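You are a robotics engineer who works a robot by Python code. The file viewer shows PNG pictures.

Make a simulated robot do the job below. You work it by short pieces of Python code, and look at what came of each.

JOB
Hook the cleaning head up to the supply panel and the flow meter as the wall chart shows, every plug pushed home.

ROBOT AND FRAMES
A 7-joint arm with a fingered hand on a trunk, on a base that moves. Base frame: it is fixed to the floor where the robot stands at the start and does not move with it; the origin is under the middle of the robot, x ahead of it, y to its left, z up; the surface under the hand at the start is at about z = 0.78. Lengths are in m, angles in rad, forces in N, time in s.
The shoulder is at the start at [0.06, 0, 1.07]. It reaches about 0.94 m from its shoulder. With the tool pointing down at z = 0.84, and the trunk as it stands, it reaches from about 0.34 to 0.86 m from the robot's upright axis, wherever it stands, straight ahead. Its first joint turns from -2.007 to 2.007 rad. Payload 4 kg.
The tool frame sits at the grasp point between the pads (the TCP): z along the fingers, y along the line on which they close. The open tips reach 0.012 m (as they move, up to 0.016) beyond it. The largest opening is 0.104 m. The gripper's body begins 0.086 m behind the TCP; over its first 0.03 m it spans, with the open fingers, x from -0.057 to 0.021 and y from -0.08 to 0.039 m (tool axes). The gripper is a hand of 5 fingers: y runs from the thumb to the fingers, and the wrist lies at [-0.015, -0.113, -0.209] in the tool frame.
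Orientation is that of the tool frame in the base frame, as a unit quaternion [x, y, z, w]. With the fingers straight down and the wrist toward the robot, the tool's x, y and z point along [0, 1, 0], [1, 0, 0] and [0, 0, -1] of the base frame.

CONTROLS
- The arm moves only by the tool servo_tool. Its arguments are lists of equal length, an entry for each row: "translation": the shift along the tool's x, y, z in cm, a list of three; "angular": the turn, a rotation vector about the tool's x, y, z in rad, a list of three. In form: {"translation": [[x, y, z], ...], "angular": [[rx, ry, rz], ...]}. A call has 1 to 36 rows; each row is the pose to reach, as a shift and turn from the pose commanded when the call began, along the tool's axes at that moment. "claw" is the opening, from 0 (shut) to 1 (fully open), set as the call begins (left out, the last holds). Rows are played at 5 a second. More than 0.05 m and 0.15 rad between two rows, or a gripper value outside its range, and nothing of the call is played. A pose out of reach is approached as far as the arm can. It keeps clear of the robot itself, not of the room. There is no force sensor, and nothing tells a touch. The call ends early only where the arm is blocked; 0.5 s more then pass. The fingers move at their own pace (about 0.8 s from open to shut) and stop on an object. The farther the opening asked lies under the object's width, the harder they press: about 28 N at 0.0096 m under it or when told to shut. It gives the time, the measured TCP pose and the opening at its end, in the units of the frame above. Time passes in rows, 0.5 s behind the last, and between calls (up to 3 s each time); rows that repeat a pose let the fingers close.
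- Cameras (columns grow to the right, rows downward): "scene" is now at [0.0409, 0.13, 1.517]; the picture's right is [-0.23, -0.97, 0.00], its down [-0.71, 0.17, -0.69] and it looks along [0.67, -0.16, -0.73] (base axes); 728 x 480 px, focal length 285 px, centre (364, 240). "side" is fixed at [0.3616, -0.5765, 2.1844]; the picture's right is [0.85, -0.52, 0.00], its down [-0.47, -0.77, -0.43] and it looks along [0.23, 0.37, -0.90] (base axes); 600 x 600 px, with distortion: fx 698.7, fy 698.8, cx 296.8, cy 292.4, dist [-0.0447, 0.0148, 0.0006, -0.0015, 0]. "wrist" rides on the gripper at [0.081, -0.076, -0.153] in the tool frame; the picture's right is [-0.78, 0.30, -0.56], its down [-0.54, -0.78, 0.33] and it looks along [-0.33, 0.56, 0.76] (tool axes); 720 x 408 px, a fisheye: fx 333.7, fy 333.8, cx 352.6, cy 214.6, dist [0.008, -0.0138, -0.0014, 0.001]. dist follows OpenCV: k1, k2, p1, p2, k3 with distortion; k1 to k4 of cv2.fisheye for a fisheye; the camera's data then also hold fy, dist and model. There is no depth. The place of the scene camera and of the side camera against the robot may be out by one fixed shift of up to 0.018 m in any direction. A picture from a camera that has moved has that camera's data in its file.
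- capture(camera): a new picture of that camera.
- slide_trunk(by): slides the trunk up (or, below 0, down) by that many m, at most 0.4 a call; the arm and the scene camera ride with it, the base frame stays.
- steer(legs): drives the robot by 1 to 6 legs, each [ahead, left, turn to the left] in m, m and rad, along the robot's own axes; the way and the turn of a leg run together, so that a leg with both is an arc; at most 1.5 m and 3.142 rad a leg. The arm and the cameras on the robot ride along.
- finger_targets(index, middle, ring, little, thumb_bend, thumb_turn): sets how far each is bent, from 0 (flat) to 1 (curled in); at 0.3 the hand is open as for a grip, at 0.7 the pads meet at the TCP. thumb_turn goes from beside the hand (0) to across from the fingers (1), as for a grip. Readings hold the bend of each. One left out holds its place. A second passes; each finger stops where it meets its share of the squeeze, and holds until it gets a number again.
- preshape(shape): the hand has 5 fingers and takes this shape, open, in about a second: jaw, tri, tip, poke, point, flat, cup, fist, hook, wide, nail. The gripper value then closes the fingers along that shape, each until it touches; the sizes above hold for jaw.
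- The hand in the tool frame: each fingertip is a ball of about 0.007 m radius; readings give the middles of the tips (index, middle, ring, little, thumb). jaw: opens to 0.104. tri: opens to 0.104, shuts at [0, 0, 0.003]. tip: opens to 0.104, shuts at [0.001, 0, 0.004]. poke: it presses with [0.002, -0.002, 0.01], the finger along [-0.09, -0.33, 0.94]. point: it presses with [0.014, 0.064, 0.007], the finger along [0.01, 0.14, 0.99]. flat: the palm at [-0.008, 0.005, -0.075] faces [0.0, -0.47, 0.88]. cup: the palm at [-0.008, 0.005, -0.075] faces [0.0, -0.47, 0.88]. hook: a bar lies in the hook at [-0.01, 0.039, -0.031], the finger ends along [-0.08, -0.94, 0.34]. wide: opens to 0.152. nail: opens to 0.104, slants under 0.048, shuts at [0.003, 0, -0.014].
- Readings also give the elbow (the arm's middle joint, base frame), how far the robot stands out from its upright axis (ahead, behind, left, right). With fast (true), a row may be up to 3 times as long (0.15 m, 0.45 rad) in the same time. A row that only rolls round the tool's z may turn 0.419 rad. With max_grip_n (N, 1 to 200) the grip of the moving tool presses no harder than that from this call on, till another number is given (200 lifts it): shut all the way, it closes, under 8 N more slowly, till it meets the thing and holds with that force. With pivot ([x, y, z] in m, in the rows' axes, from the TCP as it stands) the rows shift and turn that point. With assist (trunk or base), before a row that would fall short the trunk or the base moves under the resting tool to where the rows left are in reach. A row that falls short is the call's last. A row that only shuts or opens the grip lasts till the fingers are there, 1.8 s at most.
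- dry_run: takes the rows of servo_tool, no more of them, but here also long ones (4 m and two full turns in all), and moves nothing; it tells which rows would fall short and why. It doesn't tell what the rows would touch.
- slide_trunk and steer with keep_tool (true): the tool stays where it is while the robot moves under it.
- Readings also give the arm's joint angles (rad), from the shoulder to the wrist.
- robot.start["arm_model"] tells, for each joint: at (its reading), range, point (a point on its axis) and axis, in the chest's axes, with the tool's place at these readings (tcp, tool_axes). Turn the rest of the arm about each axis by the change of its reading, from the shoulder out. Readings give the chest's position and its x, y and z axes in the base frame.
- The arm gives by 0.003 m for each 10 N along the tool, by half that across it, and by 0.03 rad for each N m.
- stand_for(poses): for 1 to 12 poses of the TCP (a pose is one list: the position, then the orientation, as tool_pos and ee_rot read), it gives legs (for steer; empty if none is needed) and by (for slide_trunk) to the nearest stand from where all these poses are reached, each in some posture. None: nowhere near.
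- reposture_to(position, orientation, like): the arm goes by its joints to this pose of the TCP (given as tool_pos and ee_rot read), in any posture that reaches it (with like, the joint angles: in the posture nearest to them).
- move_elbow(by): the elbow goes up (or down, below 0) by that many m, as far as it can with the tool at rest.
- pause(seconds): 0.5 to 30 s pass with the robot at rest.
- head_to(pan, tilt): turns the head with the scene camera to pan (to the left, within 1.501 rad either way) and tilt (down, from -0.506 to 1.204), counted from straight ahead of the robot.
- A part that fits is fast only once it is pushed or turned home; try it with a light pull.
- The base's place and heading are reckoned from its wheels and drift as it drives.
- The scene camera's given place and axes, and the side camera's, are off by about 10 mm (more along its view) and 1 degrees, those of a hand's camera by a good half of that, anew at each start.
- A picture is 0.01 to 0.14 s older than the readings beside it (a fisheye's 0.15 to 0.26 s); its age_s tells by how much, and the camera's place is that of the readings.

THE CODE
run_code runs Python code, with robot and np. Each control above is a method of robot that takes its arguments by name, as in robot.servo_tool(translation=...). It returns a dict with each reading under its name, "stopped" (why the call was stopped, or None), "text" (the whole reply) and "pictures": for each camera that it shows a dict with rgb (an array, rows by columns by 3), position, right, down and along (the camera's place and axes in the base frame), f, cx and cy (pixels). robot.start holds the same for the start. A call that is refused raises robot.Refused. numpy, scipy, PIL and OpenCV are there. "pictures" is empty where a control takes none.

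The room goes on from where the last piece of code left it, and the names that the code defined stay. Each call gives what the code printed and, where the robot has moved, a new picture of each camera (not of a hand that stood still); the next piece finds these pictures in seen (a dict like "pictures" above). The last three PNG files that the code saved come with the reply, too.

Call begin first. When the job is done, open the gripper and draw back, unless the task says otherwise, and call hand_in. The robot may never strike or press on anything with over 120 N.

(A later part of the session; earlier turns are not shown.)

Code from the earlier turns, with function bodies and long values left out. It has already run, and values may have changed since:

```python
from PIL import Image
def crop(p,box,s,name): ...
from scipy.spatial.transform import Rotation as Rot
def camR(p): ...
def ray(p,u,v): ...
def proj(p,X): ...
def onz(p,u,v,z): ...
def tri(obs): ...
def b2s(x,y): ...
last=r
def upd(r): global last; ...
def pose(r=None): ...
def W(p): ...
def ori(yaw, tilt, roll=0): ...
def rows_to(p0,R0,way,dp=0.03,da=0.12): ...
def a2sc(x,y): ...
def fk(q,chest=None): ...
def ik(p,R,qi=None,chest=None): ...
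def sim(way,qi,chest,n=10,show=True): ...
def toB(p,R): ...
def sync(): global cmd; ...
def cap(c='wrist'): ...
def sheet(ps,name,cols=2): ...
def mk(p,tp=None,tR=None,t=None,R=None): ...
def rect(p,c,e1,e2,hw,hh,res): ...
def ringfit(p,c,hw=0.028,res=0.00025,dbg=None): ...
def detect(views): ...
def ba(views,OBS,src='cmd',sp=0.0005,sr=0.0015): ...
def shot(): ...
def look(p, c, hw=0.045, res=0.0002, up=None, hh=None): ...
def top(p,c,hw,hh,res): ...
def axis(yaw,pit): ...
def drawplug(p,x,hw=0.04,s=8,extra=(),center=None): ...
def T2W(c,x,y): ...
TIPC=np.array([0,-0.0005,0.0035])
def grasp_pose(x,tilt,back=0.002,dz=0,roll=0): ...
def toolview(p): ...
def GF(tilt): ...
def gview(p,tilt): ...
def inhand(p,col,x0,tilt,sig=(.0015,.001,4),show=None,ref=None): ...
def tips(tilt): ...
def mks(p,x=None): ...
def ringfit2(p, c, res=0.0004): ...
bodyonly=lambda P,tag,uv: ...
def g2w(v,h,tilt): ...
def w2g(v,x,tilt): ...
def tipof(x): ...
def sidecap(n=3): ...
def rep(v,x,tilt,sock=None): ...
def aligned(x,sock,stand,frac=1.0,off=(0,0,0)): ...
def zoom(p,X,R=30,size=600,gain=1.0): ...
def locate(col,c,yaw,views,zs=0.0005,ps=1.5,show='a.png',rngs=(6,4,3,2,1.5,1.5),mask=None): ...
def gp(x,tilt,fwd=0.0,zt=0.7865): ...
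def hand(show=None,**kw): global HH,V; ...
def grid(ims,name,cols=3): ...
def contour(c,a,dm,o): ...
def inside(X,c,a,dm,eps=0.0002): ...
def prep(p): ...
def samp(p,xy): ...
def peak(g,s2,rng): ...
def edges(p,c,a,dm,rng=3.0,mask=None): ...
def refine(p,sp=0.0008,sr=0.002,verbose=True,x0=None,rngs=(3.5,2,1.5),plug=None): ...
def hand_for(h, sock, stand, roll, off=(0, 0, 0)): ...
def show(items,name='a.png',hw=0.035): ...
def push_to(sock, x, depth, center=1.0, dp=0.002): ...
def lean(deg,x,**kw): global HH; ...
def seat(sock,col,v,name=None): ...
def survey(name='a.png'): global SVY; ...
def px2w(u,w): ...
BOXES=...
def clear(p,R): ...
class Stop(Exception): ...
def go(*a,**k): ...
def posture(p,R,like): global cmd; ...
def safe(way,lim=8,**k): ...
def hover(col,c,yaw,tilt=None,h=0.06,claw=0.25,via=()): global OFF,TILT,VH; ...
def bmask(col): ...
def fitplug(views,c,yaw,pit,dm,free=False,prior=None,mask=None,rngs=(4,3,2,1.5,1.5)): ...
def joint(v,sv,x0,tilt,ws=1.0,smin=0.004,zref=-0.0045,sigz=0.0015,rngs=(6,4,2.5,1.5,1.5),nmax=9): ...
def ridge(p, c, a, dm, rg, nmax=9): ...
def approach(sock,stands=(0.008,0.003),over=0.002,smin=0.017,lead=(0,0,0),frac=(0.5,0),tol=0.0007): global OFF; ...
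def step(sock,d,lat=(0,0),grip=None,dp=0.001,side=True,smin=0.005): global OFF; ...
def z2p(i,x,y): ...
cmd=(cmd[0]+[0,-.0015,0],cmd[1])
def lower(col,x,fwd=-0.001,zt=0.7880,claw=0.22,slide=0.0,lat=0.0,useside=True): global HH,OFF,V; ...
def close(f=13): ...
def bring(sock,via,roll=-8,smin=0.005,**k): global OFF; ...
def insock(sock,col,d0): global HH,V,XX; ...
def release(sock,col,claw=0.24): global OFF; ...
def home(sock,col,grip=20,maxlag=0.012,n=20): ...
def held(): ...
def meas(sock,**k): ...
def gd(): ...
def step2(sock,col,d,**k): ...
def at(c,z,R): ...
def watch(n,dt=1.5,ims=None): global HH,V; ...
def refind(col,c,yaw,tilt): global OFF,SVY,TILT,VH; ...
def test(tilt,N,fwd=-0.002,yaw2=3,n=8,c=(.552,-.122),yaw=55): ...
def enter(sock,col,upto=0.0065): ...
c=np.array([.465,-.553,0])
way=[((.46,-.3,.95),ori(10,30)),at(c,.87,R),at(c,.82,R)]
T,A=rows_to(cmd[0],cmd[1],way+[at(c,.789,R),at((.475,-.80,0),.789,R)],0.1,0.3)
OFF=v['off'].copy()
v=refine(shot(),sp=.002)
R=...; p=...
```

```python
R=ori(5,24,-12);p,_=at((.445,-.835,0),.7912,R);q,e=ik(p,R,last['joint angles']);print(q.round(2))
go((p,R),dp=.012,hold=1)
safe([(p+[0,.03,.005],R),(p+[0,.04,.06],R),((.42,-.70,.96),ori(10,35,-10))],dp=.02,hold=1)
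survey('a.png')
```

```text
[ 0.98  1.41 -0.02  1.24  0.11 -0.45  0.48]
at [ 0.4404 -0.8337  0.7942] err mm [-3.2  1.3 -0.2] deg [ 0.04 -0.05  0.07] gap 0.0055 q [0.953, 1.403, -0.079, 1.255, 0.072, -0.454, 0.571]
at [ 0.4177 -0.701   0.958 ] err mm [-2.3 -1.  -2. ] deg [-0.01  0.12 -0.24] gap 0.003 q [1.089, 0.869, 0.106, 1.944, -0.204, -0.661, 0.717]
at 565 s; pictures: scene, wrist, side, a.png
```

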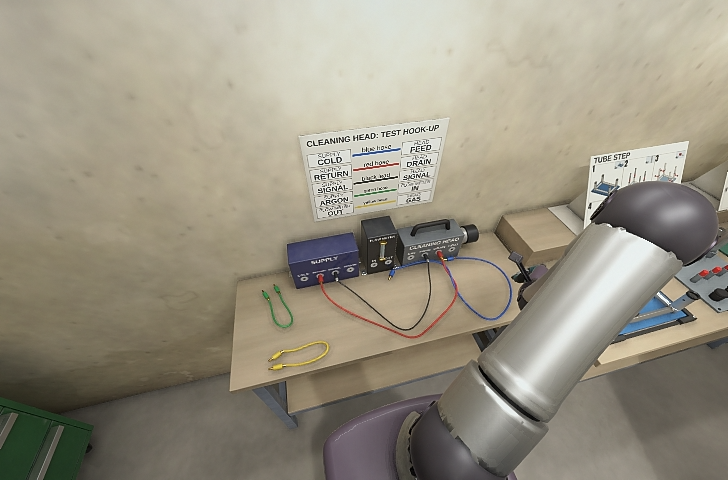

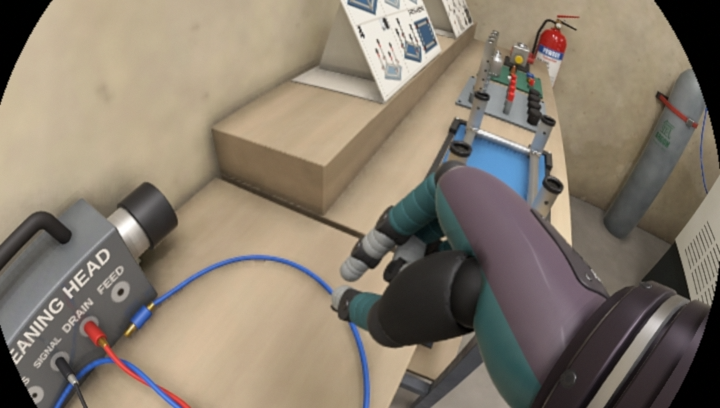

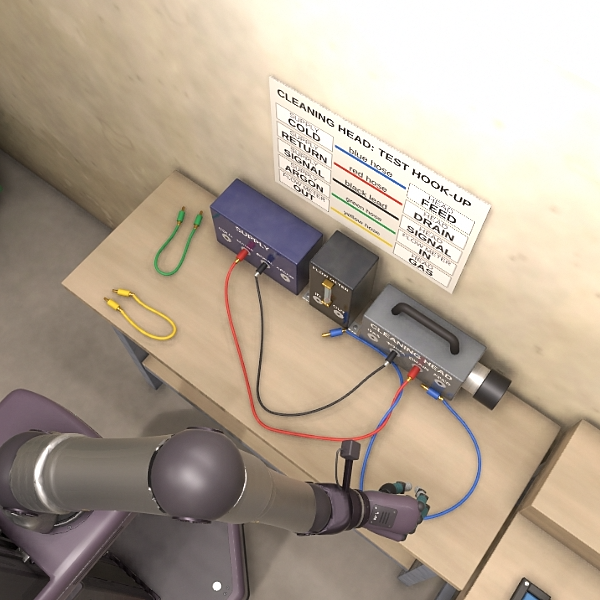

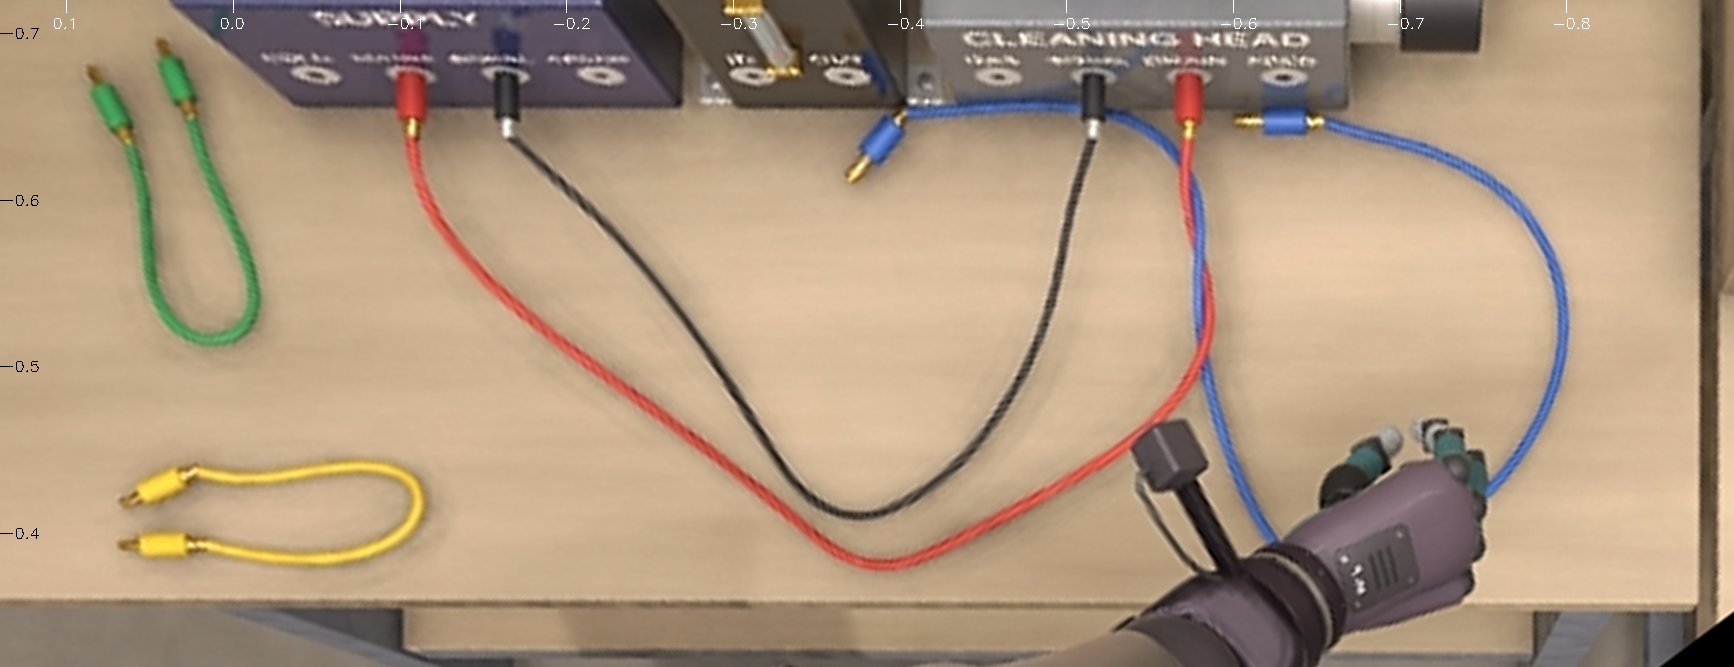

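```python
BOXES.append(((.668,-.755,.81),(.74,-.668,.88)))
TILT=28;R=ori(0,28,-8)
p,_=at((.653,-.714,0),.7905,R);q,e=ik(p,R,last['joint angles']);print(q.round(2),e,clear(p,R))
way=[(p+[-.06,0,.08],R),(p+[-.012,0,.022],R)]
T,A=rows_to(cmd[0],cmd[1],way+[(p,R)],0.1,0.3);print(robot.dry_run(translation=T,angular=A)['text'])
```

```text
[ 0.6   1.52  0.06  0.94  1.17 -0.45 -0.25] 4.757969317289472e-05 [16.  8. 26. 29. 34. 75. 19. 14.]
every row is in reach
fingertips at the last pose, as now bent (base frame): [[0.87, -0.437, 0.791], [0.832, -0.432, 0.829], [0.815, -0.436, 0.828], [0.802, -0.439, 0.829], [0.861, -0.42, 0.789]]
at 565 s; pictures: scene, wrist, side
```

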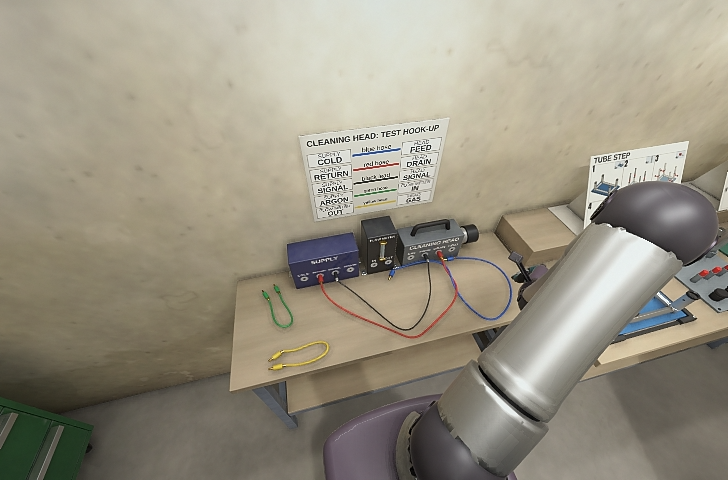

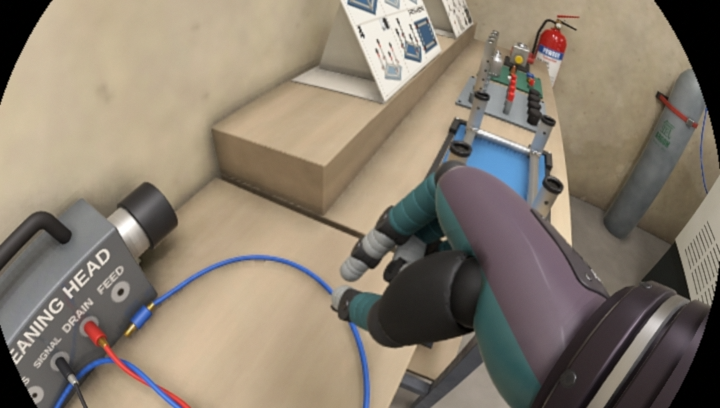

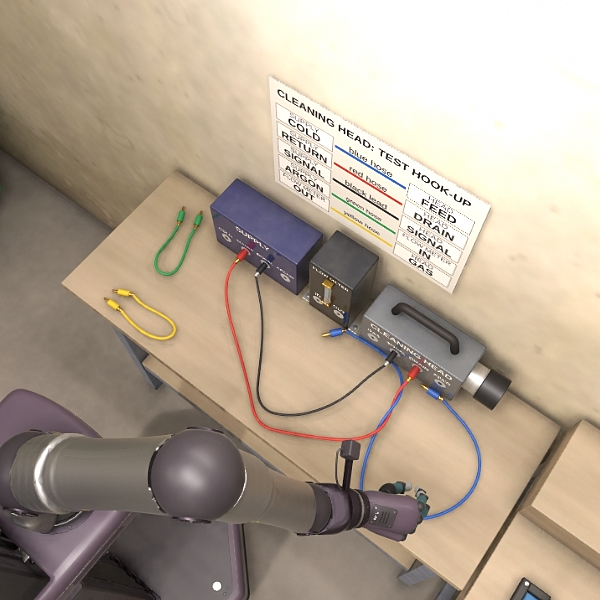

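```python
TILT=34;R=ori(3,34,-5)
p,_=at((.650,-.722,0),.7900,R);print(clear(p,R))
safe([(p+[-.08,0,.08],R),(p+[-.016,0,.024],R)],lim=8,dp=.02,hold=1)
v=refine(shot(),sp=.002);print(v['ep'],v['off']*1000,pose()[0]-cmd[0])
Image.fromarray(np.hstack([top(v,(.64,-.70,.784),.09,.09,.0003),zoom(sidecap(),p,40)])).save('a.png')
```

```text
[44. 20. 41. 36. 49. 99. 23. 14.]
at [ 0.6292 -0.7231  0.8162] err mm [-2.8 -0.7 -0.7] deg [ 0.13  0.25 -0.18] gap 0.003 q [0.569, 1.424, -0.15, 1.101, 0.586, -0.295, 0.531]
refine ['FEED'] [-3.1  0.3 -0.6  7.6  1.4 -3.2] med 0.08
[ 0.629  -0.722   0.8164] [-3.0603  0.3108 -0.5767  7.6048  1.3564 -3.1539] [-0.0027 -0.0006 -0.0011]
Traceback (most recent call last):
  File "code104", line 5, in <module>
    Image.fromarray(np.hstack([top(v,(.64,-.70,.784),.09,.09,.0003),zoom(sidecap(),p,40)])).save('a.png')
                    ~~~~~~~~~^^^^^^^^^^^^^^^^^^^^^^^^^^^^^^^^^^^^^^^^^^^^^^^^^^^^^^^^^^^^^
ValueError: all the input array dimensions except for the concatenation axis must match exactly, but along dimension 0, the array at index 0 has size 601 and the array at index 1 has size 600
at 569 s; pictures: scene, wrist, side
```

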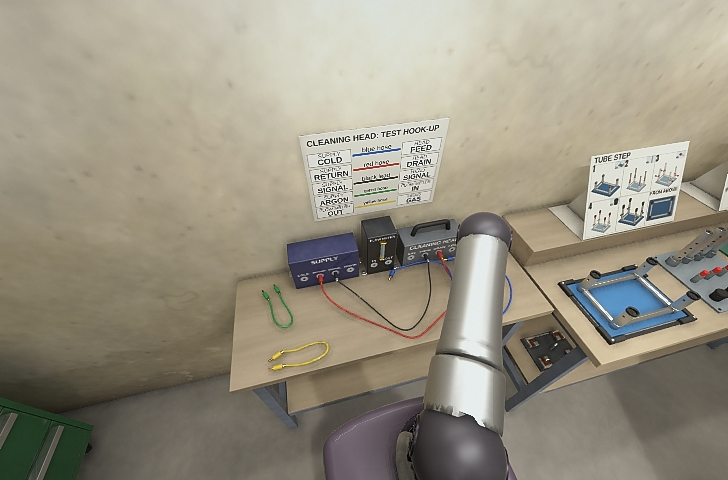

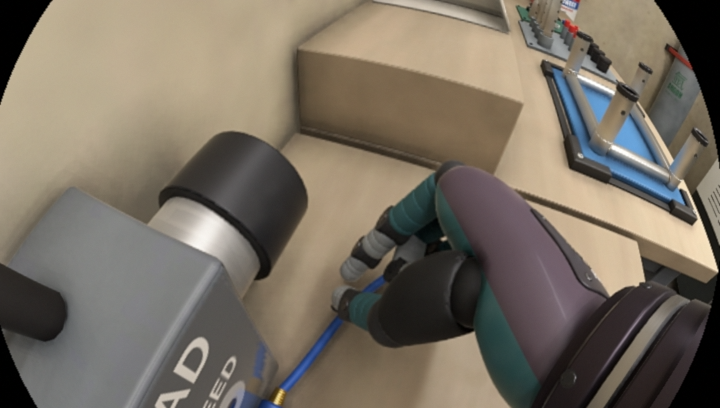

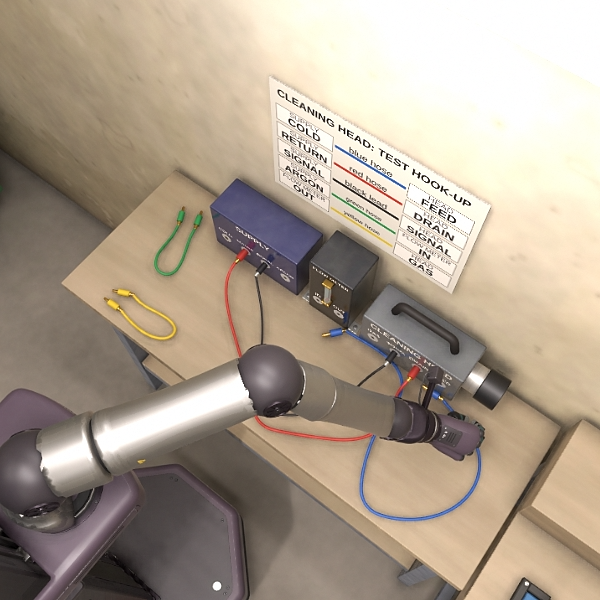

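```python
p=p+[.003,0,.0003]
go([(p+[-.002,0,.009],R),(p,R)],dp=.006,hold=0)
go((p+[-.125,-.005,0],R),dp=.012,hold=1)
safe([(cmd[0]+[.012,0,.01],R),(cmd[0]+[0,0,.06],R),((.42,-.45,.98),ori(30,40,-5))],dp=.025,hold=1)
survey('a.png')
```

```text
at [ 0.6483 -0.7221  0.7931] err mm [-2.8  0.2 -0.1] deg [ 0.17  0.28 -0.31] gap 0.0031 q [0.52, 1.522, -0.223, 0.969, 0.709, -0.243, 0.499]
at [ 0.5252 -0.7279  0.7945] err mm [-0.9 -0.5  1.3] deg [ 0.06  0.05 -0.08] gap 0.0039 q [0.808, 1.372, 0.014, 1.382, 0.19, -0.536, 0.67]
at [ 0.4186 -0.448   0.9801] err mm [-1.4  2.   0.1] deg [ 0.17  0.28 -0.23] gap 0.0027 q [0.935, 0.717, 0.22, 2.44, -0.295, -0.93, 0.712]
at 577 s; pictures: scene, wrist, side, a.png
```

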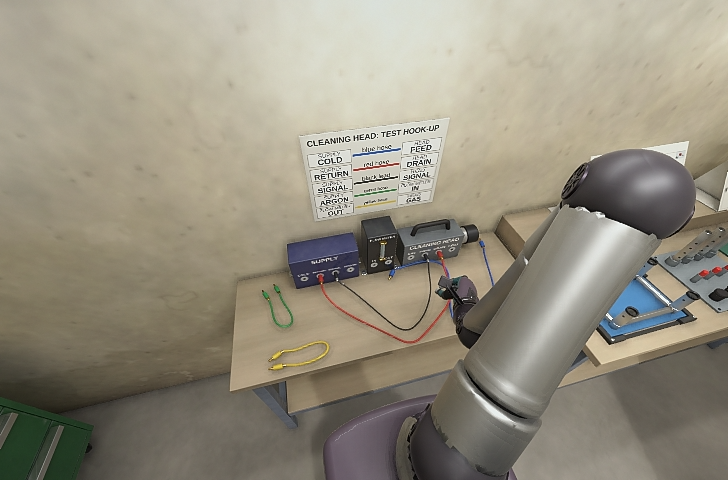

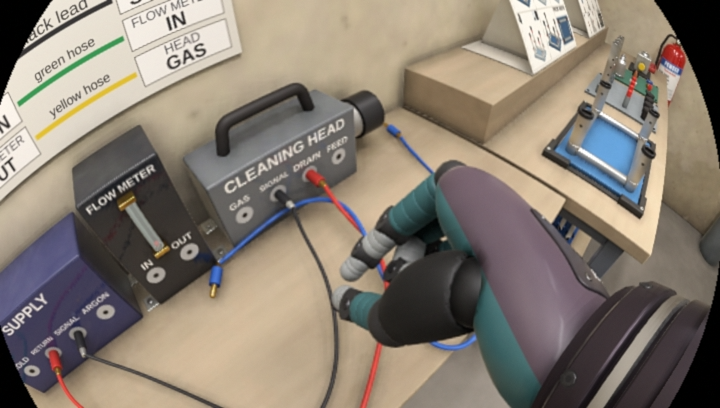

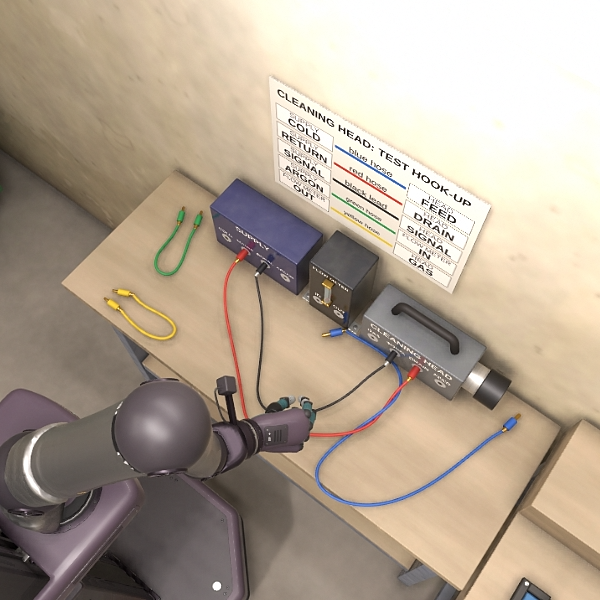

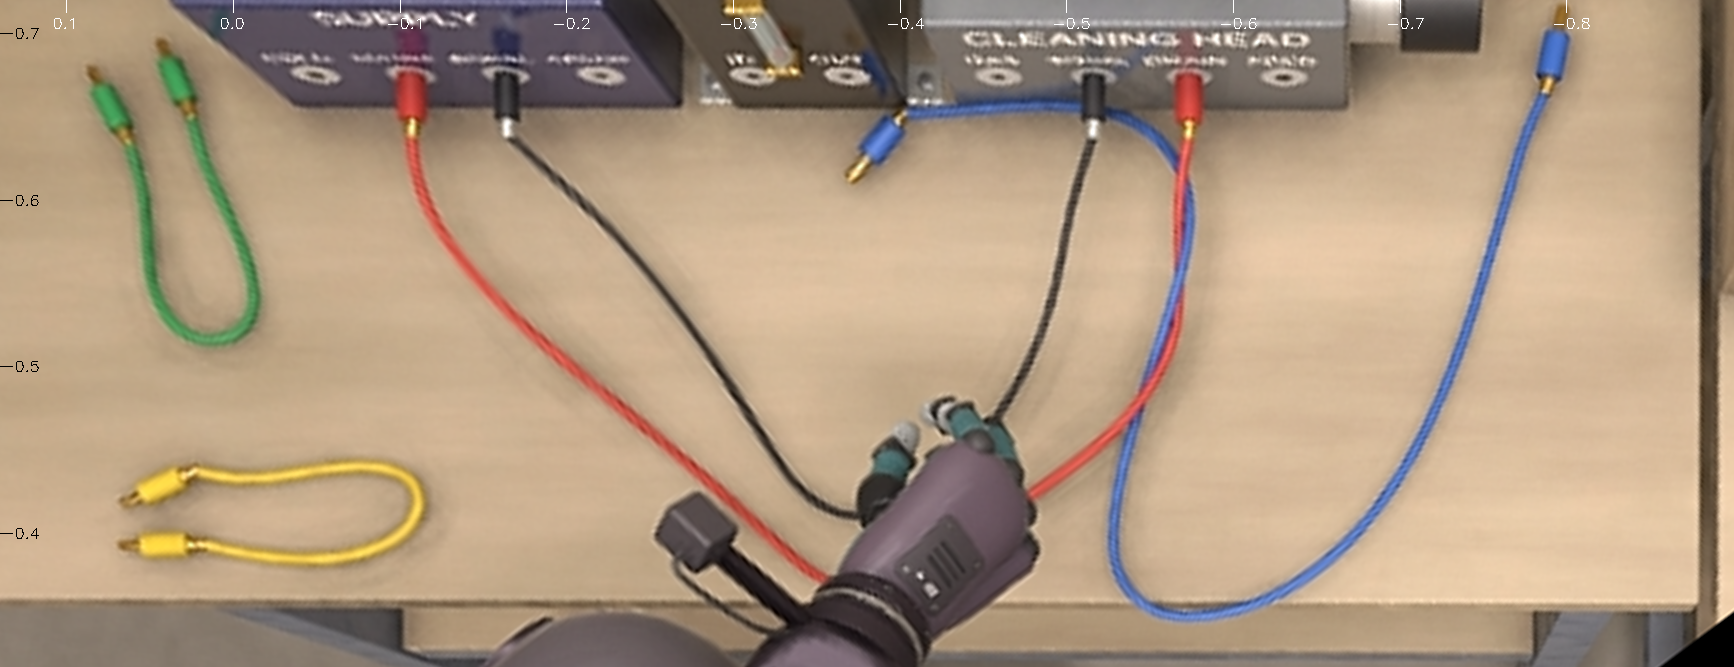

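```python
def pathq(way,n=8):
    q=np.array(last['joint angles']);pc,Rc=cmd;Q=[q]
    for p,R in way:
        p=np.array(p,float);rv=Rot.from_matrix(Rc.T@R).as_rotvec()
        for i in range(1,n+1):
            q,e=ik(pc+(p-pc)*i/n,Rc@Rot.from_rotvec(rv*i/n).as_matrix(),q);Q.append(q)
        print('  q',q.round(2),'err',round(e,4));pc,Rc=p,R
    Q=np.array(Q);print('  min|q6|',np.abs(Q[:,5]).min().round(2),'maxstep',np.abs(np.diff(Q,axis=0)).max().round(2))
TILT=25;R=ori(88,25,0)
way=[((.36,-.52,.92),ori(80,28,0)),at((.352,-.585,0),.82,R)]
pathq(way+[at((.352,-.585,0),.789,R),at((.22,-.585,0),.785,R)])
safe(way,claw=0.16,max_grip_n=200,dp=.03,hold=1);tips(25)
v=refine(shot(),sp=.002);OFF=v['off'].copy();print(v['ep']+v['eR']@TIPC)
Image.fromarray(top(v,(.36,-.58,.784),.08,.08,.0002)).save('a.png')
```

```text
q [ 1.1   0.88 -0.01  1.93 -1.82 -0.83  1.19] err 0.0
  q [ 1.16  1.2  -0.    1.56 -2.   -0.86  1.17] err 0.0
  q [ 1.17  1.28  0.    1.51 -1.98 -0.85  1.13] err 0.0
  q [ 1.45  1.26 -0.    1.62 -2.15 -0.88  0.97] err 0.0
  min|q6| 0.8 maxstep 0.24
at [ 0.3495 -0.5854  0.8219] err mm [-2.9  1.1 -1.3] deg [ 0.42 -0.03 -0.38] gap 0.0153 q [1.155, 1.197, -0.024, 1.569, -1.983, -0.878, 1.154]
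tips [[2.8, -15.0, -3.3], [2.0, 17.1, -2.7]] gap 0.0153 [0.63, 0.93, 0.95, 0.96, 0.64, 1.0]
refine ['GAS', 'HSIG', 'DRAIN', 'FEED'] [-2.8  1.3 -0.9  6.9  1.6 -2.4] med 0.12
[ 0.3492 -0.5836  0.8191]
at 581 s; pictures: scene, wrist, side, a.png
```

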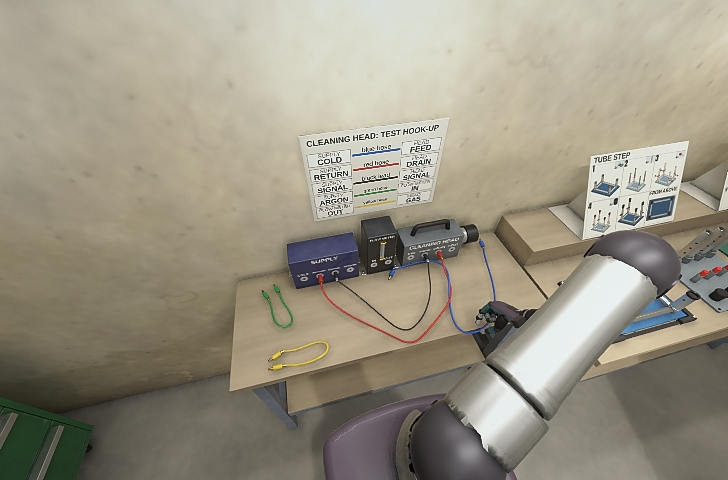

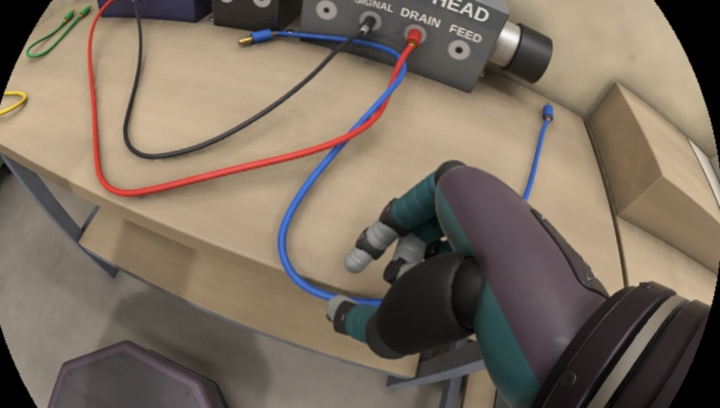

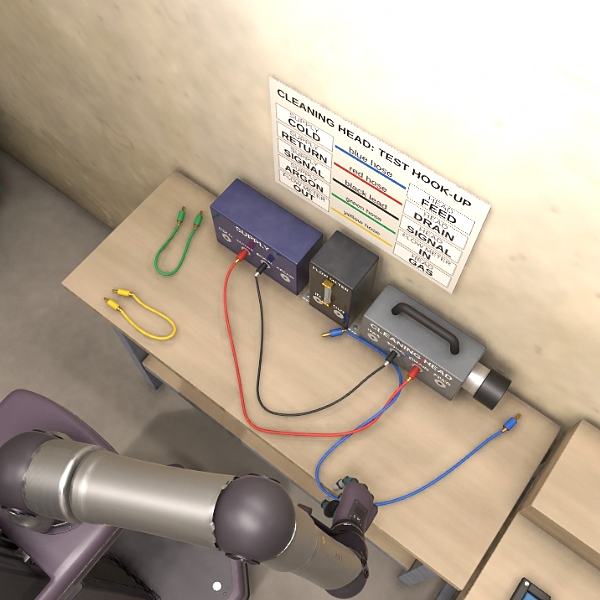

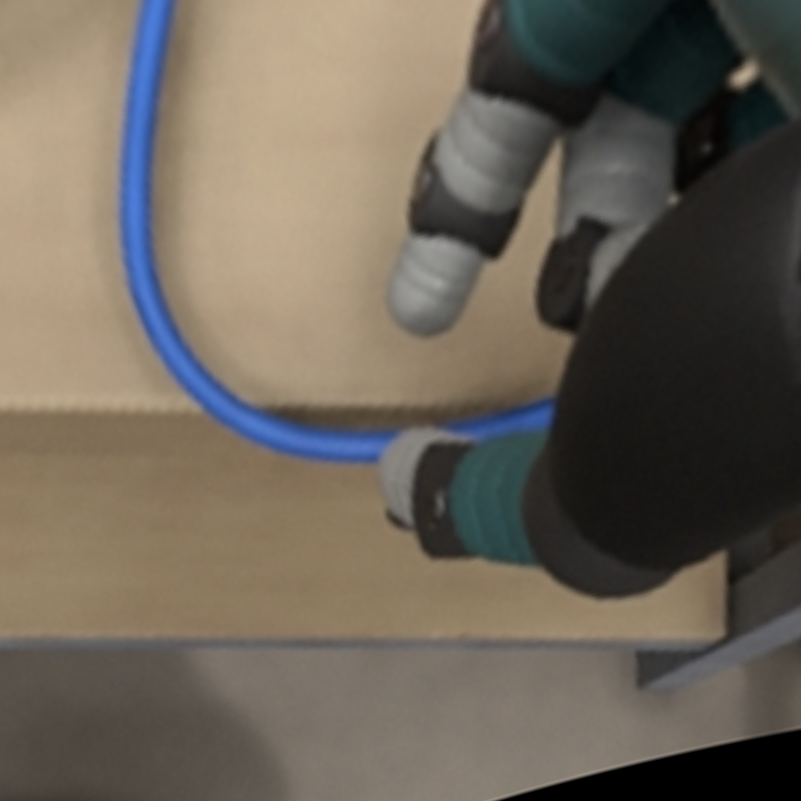

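```python
p,_=at((.352,-.580,0),.7893,R);p=p-OFF[:3]
go([(p+[0,0,.008],R),(p,R),(p+[-.024,0,0],R),(p+[-.034,0,-.005],R),(p+[-.045,0,-.008],R)],dp=.006,hold=1)
v1=shot()
go((cmd[0]+[.008,0,0],R),claw=0.0,max_grip_n=5,hold=3,quiet=True);go((cmd[0],R),claw=0.0,max_grip_n=8,hold=1,quiet=True);tips(25);print(gd())
v2=shot()
Image.fromarray(np.hstack([zoom(v1,pose()[0],90),zoom(v2,pose()[0],90)])).save('a.png')
```

```text
at [ 0.3098 -0.5821  0.7852] err mm [-0.4  0.7 -0.2] deg [ 0.26 -0.03 -0.22] gap 0.0179 q [1.239, 1.278, -0.021, 1.569, -1.988, -0.867, 1.042]
tips [[3.4, -2.3, -1.4], [0.4, 8.3, -4.4]] gap 0.0 [0.7, 0.93, 0.95, 0.96, 0.7, 1.0]
11.4
at 589 s; pictures: scene, wrist, side, a.png
```

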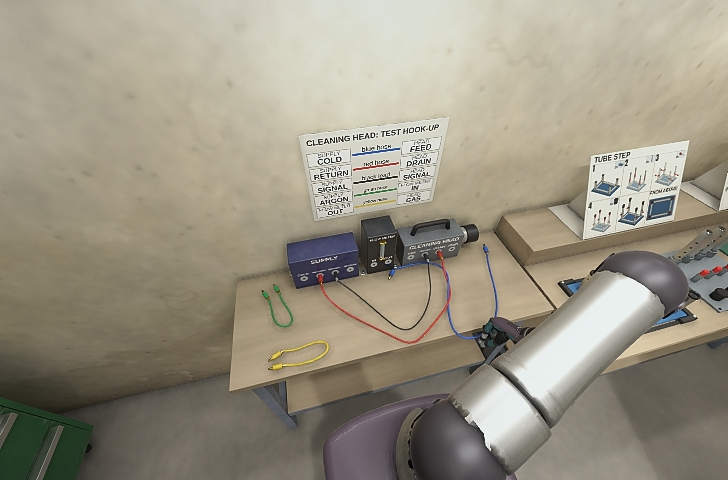

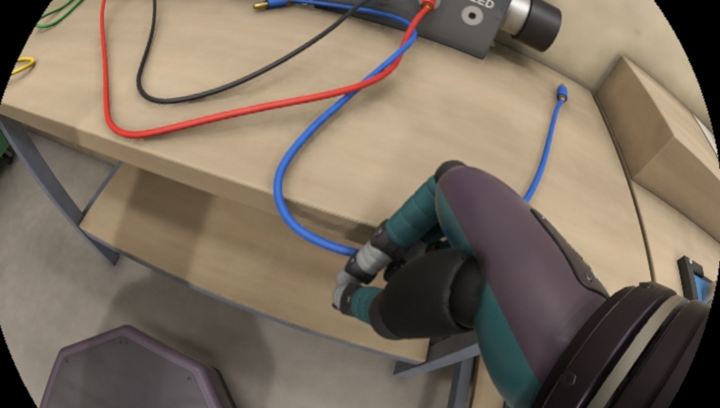

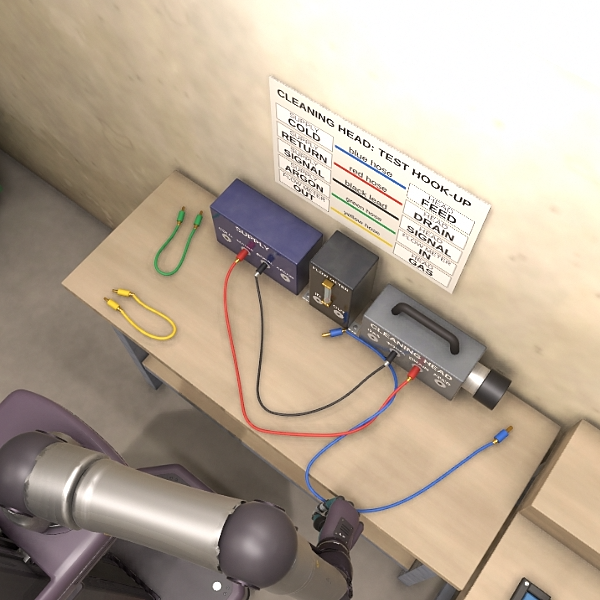

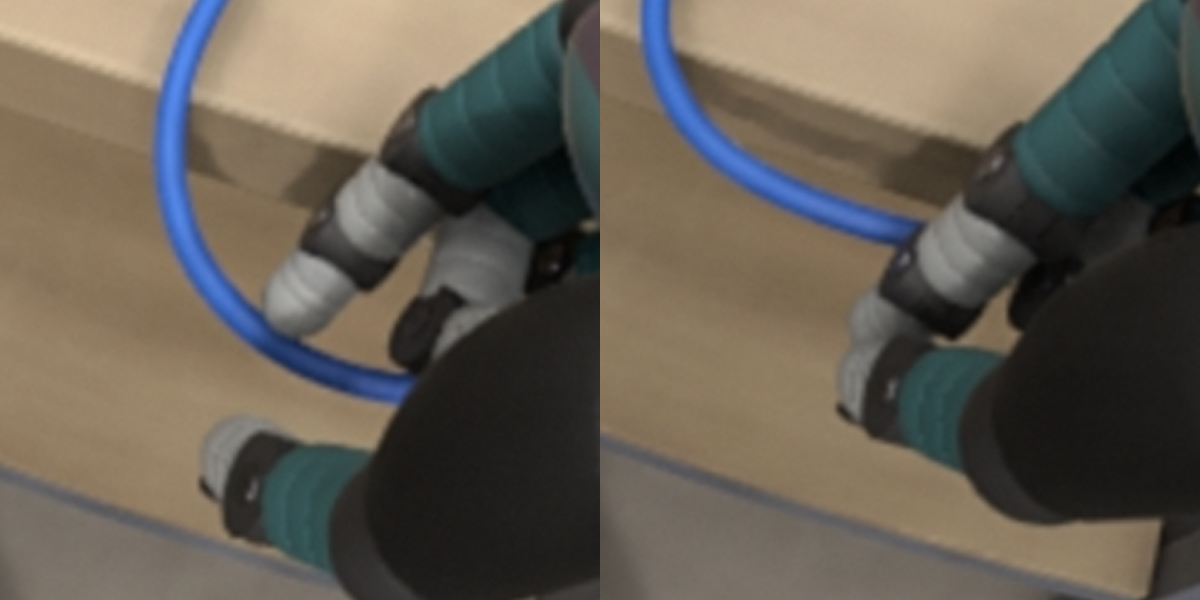

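```python
go((cmd[0]+[-.005,0,.004],R),claw=0.12,max_grip_n=200,hold=2,quiet=True)
go([(cmd[0]+[0,0,.02],R),at((.335,-.580,0),.812,R)],dp=.01,hold=1);tips(25)
v=refine(shot(),sp=.002);OFF=v['off'].copy();print(v['ep']+v['eR']@TIPC)
Image.fromarray(top(v,(.36,-.58,.783),.08,.08,.0002)).save('a.png')
Image.fromarray(top(sidecap(),(.50,-.62,.784),.28,.25,.0005)).save('b.png')
```

```text
at [ 0.3328 -0.5813  0.8149] err mm [-2.7  0.2 -0.3] deg [ 0.29  0.12 -0.18] gap 0.0126 q [1.194, 1.204, -0.012, 1.597, -1.991, -0.864, 1.112]
tips [[2.6, -13.7, -3.3], [1.6, 14.1, -2.5]] gap 0.0126 [0.65, 0.93, 0.95, 0.96, 0.65, 1.0]
refine ['GAS', 'HSIG', 'DRAIN', 'FEED'] [-2.4  0.9 -0.7  6.2  1.6 -2.2] med 0.12
[ 0.3326 -0.579   0.8113]
at 594 s; pictures: scene, wrist, side, a.png, b.png
```

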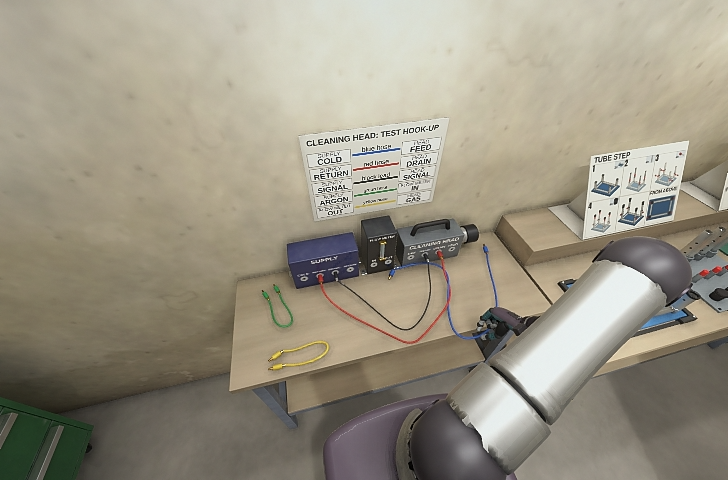

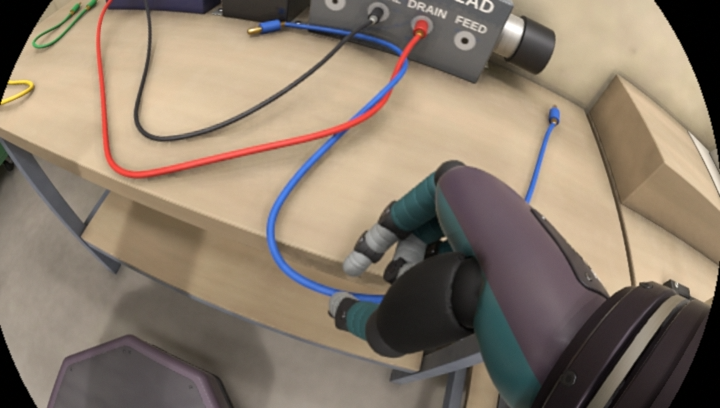

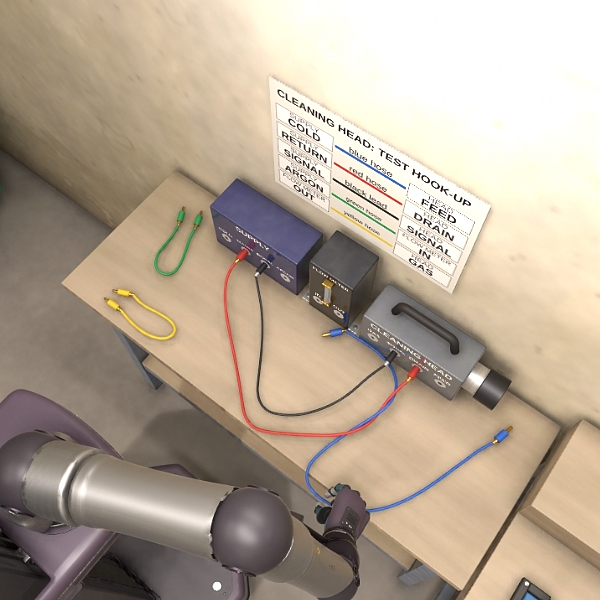

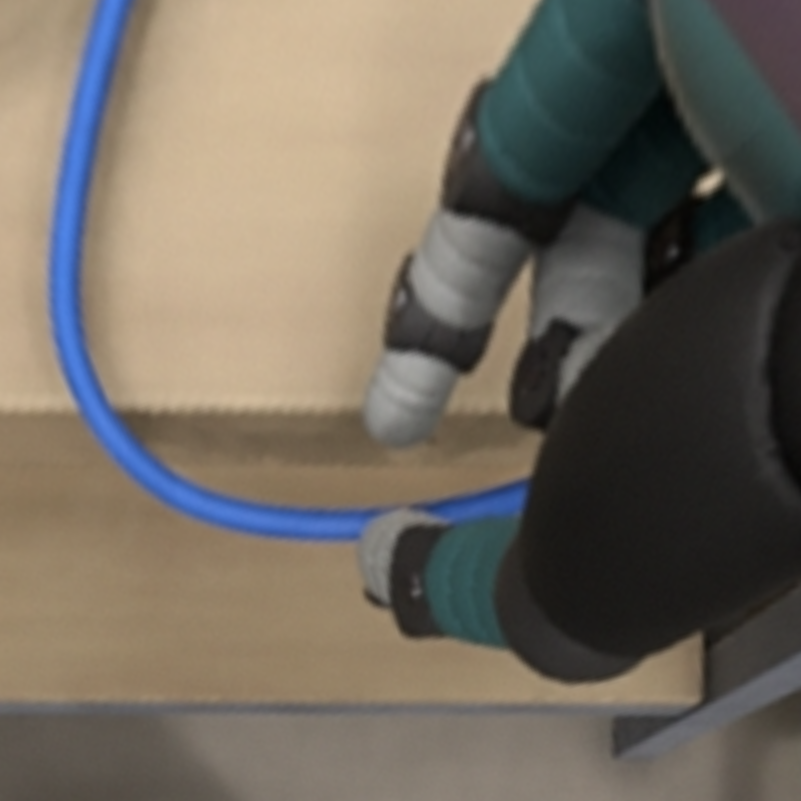

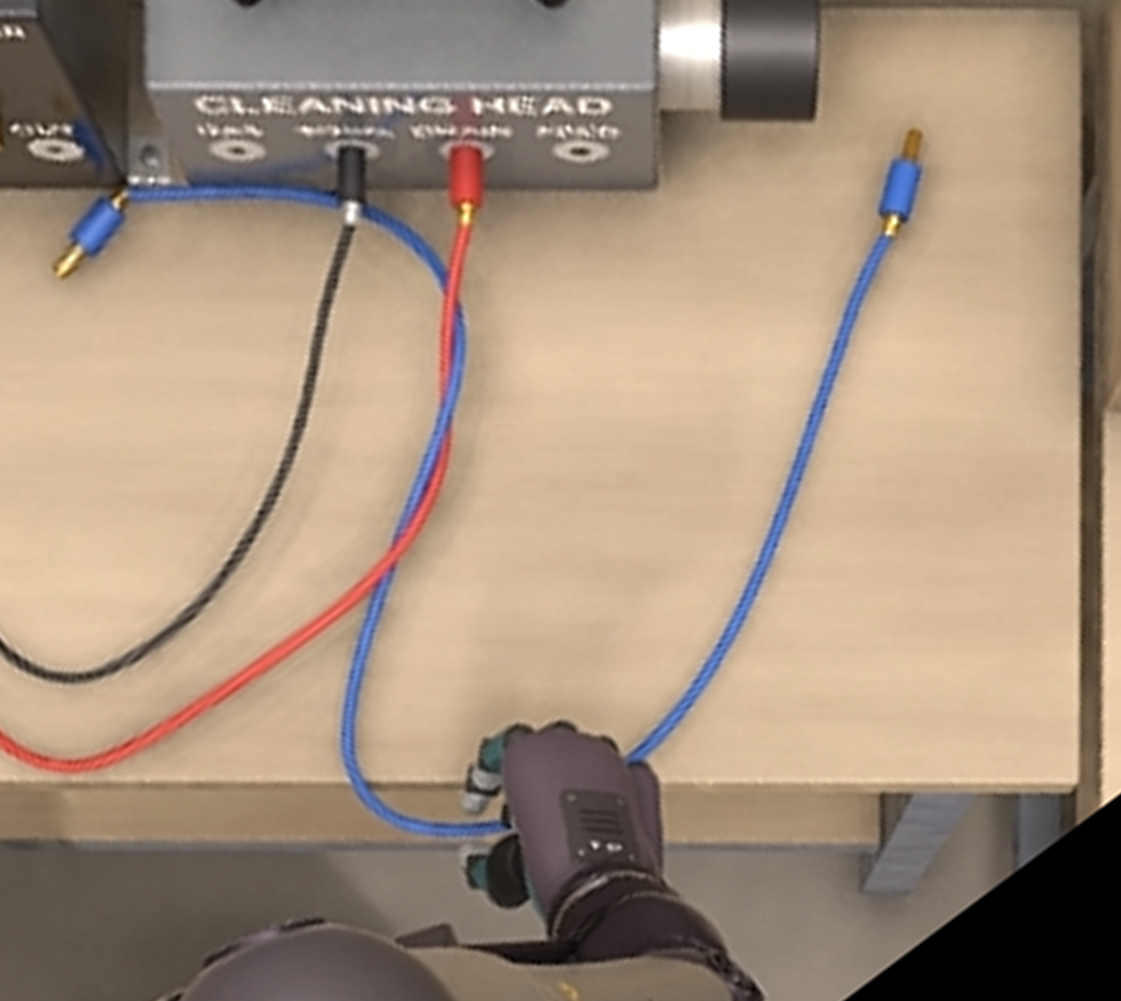

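```python
p,_=at((.3335,-.566,0),.7815,R);p=p-OFF[:3]
go([(p+[0,0,.014],R),(p,R),(p+[-.005,0,-.002],R)],dp=.005,hold=1)
v1=shot()
go((cmd[0],R),claw=0.0,max_grip_n=5,hold=3,quiet=True);go((cmd[0],R),claw=0.0,max_grip_n=8,hold=1,quiet=True);tips(25);print(gd())
v2=shot()
Image.fromarray(np.hstack([zoom(v1,pose()[0],90),zoom(v2,pose()[0],90)])).save('a.png')
```

```text
at [ 0.3288 -0.5665  0.7831] err mm [-2.6  1.9 -0.3] deg [ 0.26 -0.03 -0.22] gap 0.0126 q [1.201, 1.279, 0.002, 1.588, -1.946, -0.827, 1.035]
tips [[2.7, -5.2, -3.2], [1.3, 9.8, -3.7]] gap 0.0 [0.67, 1.0, 1.0, 1.0, 0.7, 1.0]
15.1
at 600 s; pictures: scene, wrist, side, a.png
```

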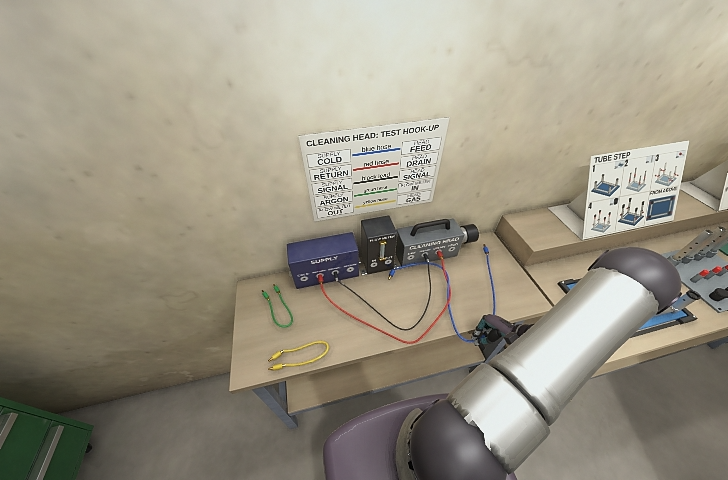

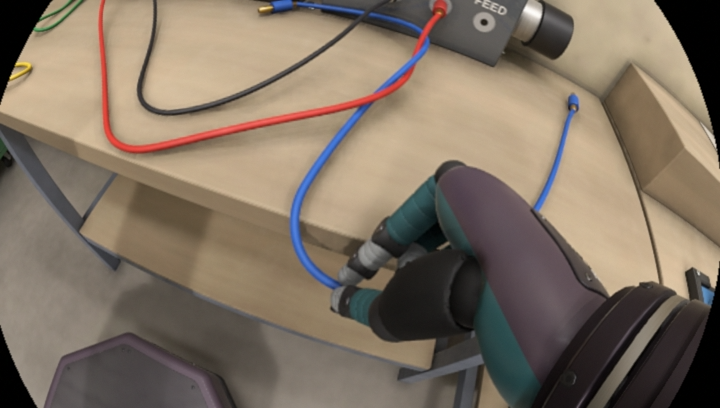

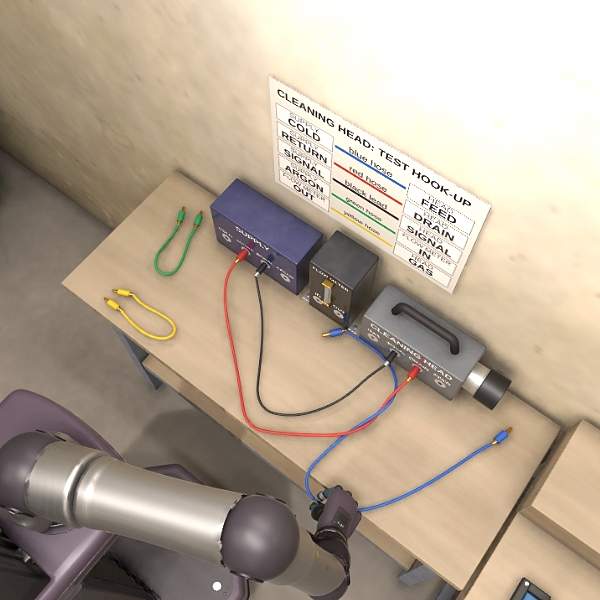

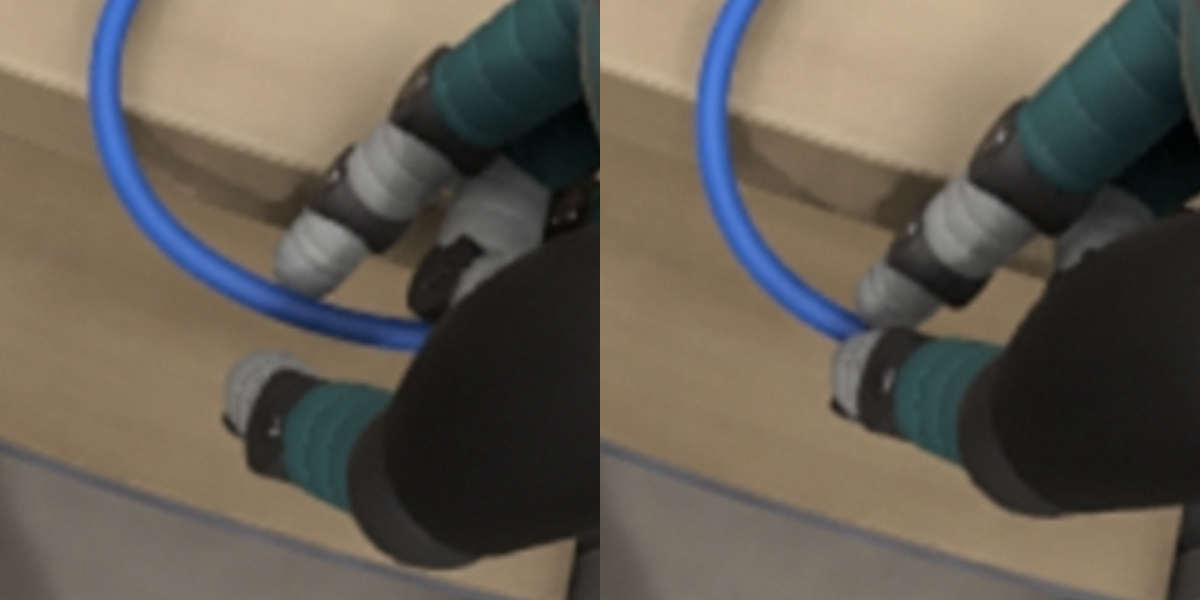

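```python
go((cmd[0]+[-.055,.005,.004],R),dp=.01,hold=0);print(gd())
go((cmd[0]+[-.055,.005,.0],R),dp=.01,hold=1);print(gd())
Image.fromarray(top(sidecap(),(.46,-.58,.784),.32,.28,.0005)).save('b.png')
```

```text
at [ 0.2737 -0.5632  0.7873] err mm [-2.6  0.2 -0.1] deg [ 0.12  0.17 -0.27] gap 0.0 q [1.297, 1.255, -0.031, 1.669, -1.974, -0.857, 0.935]
15.1
at [ 0.2189 -0.5576  0.7863] err mm [-2.4  0.8 -1.1] deg [ 0.12  0.17 -0.27] gap 0.0 q [1.389, 1.255, -0.075, 1.712, -2.012, -0.894, 0.846]
15.1
at 604 s; pictures: scene, wrist, side, b.png
```

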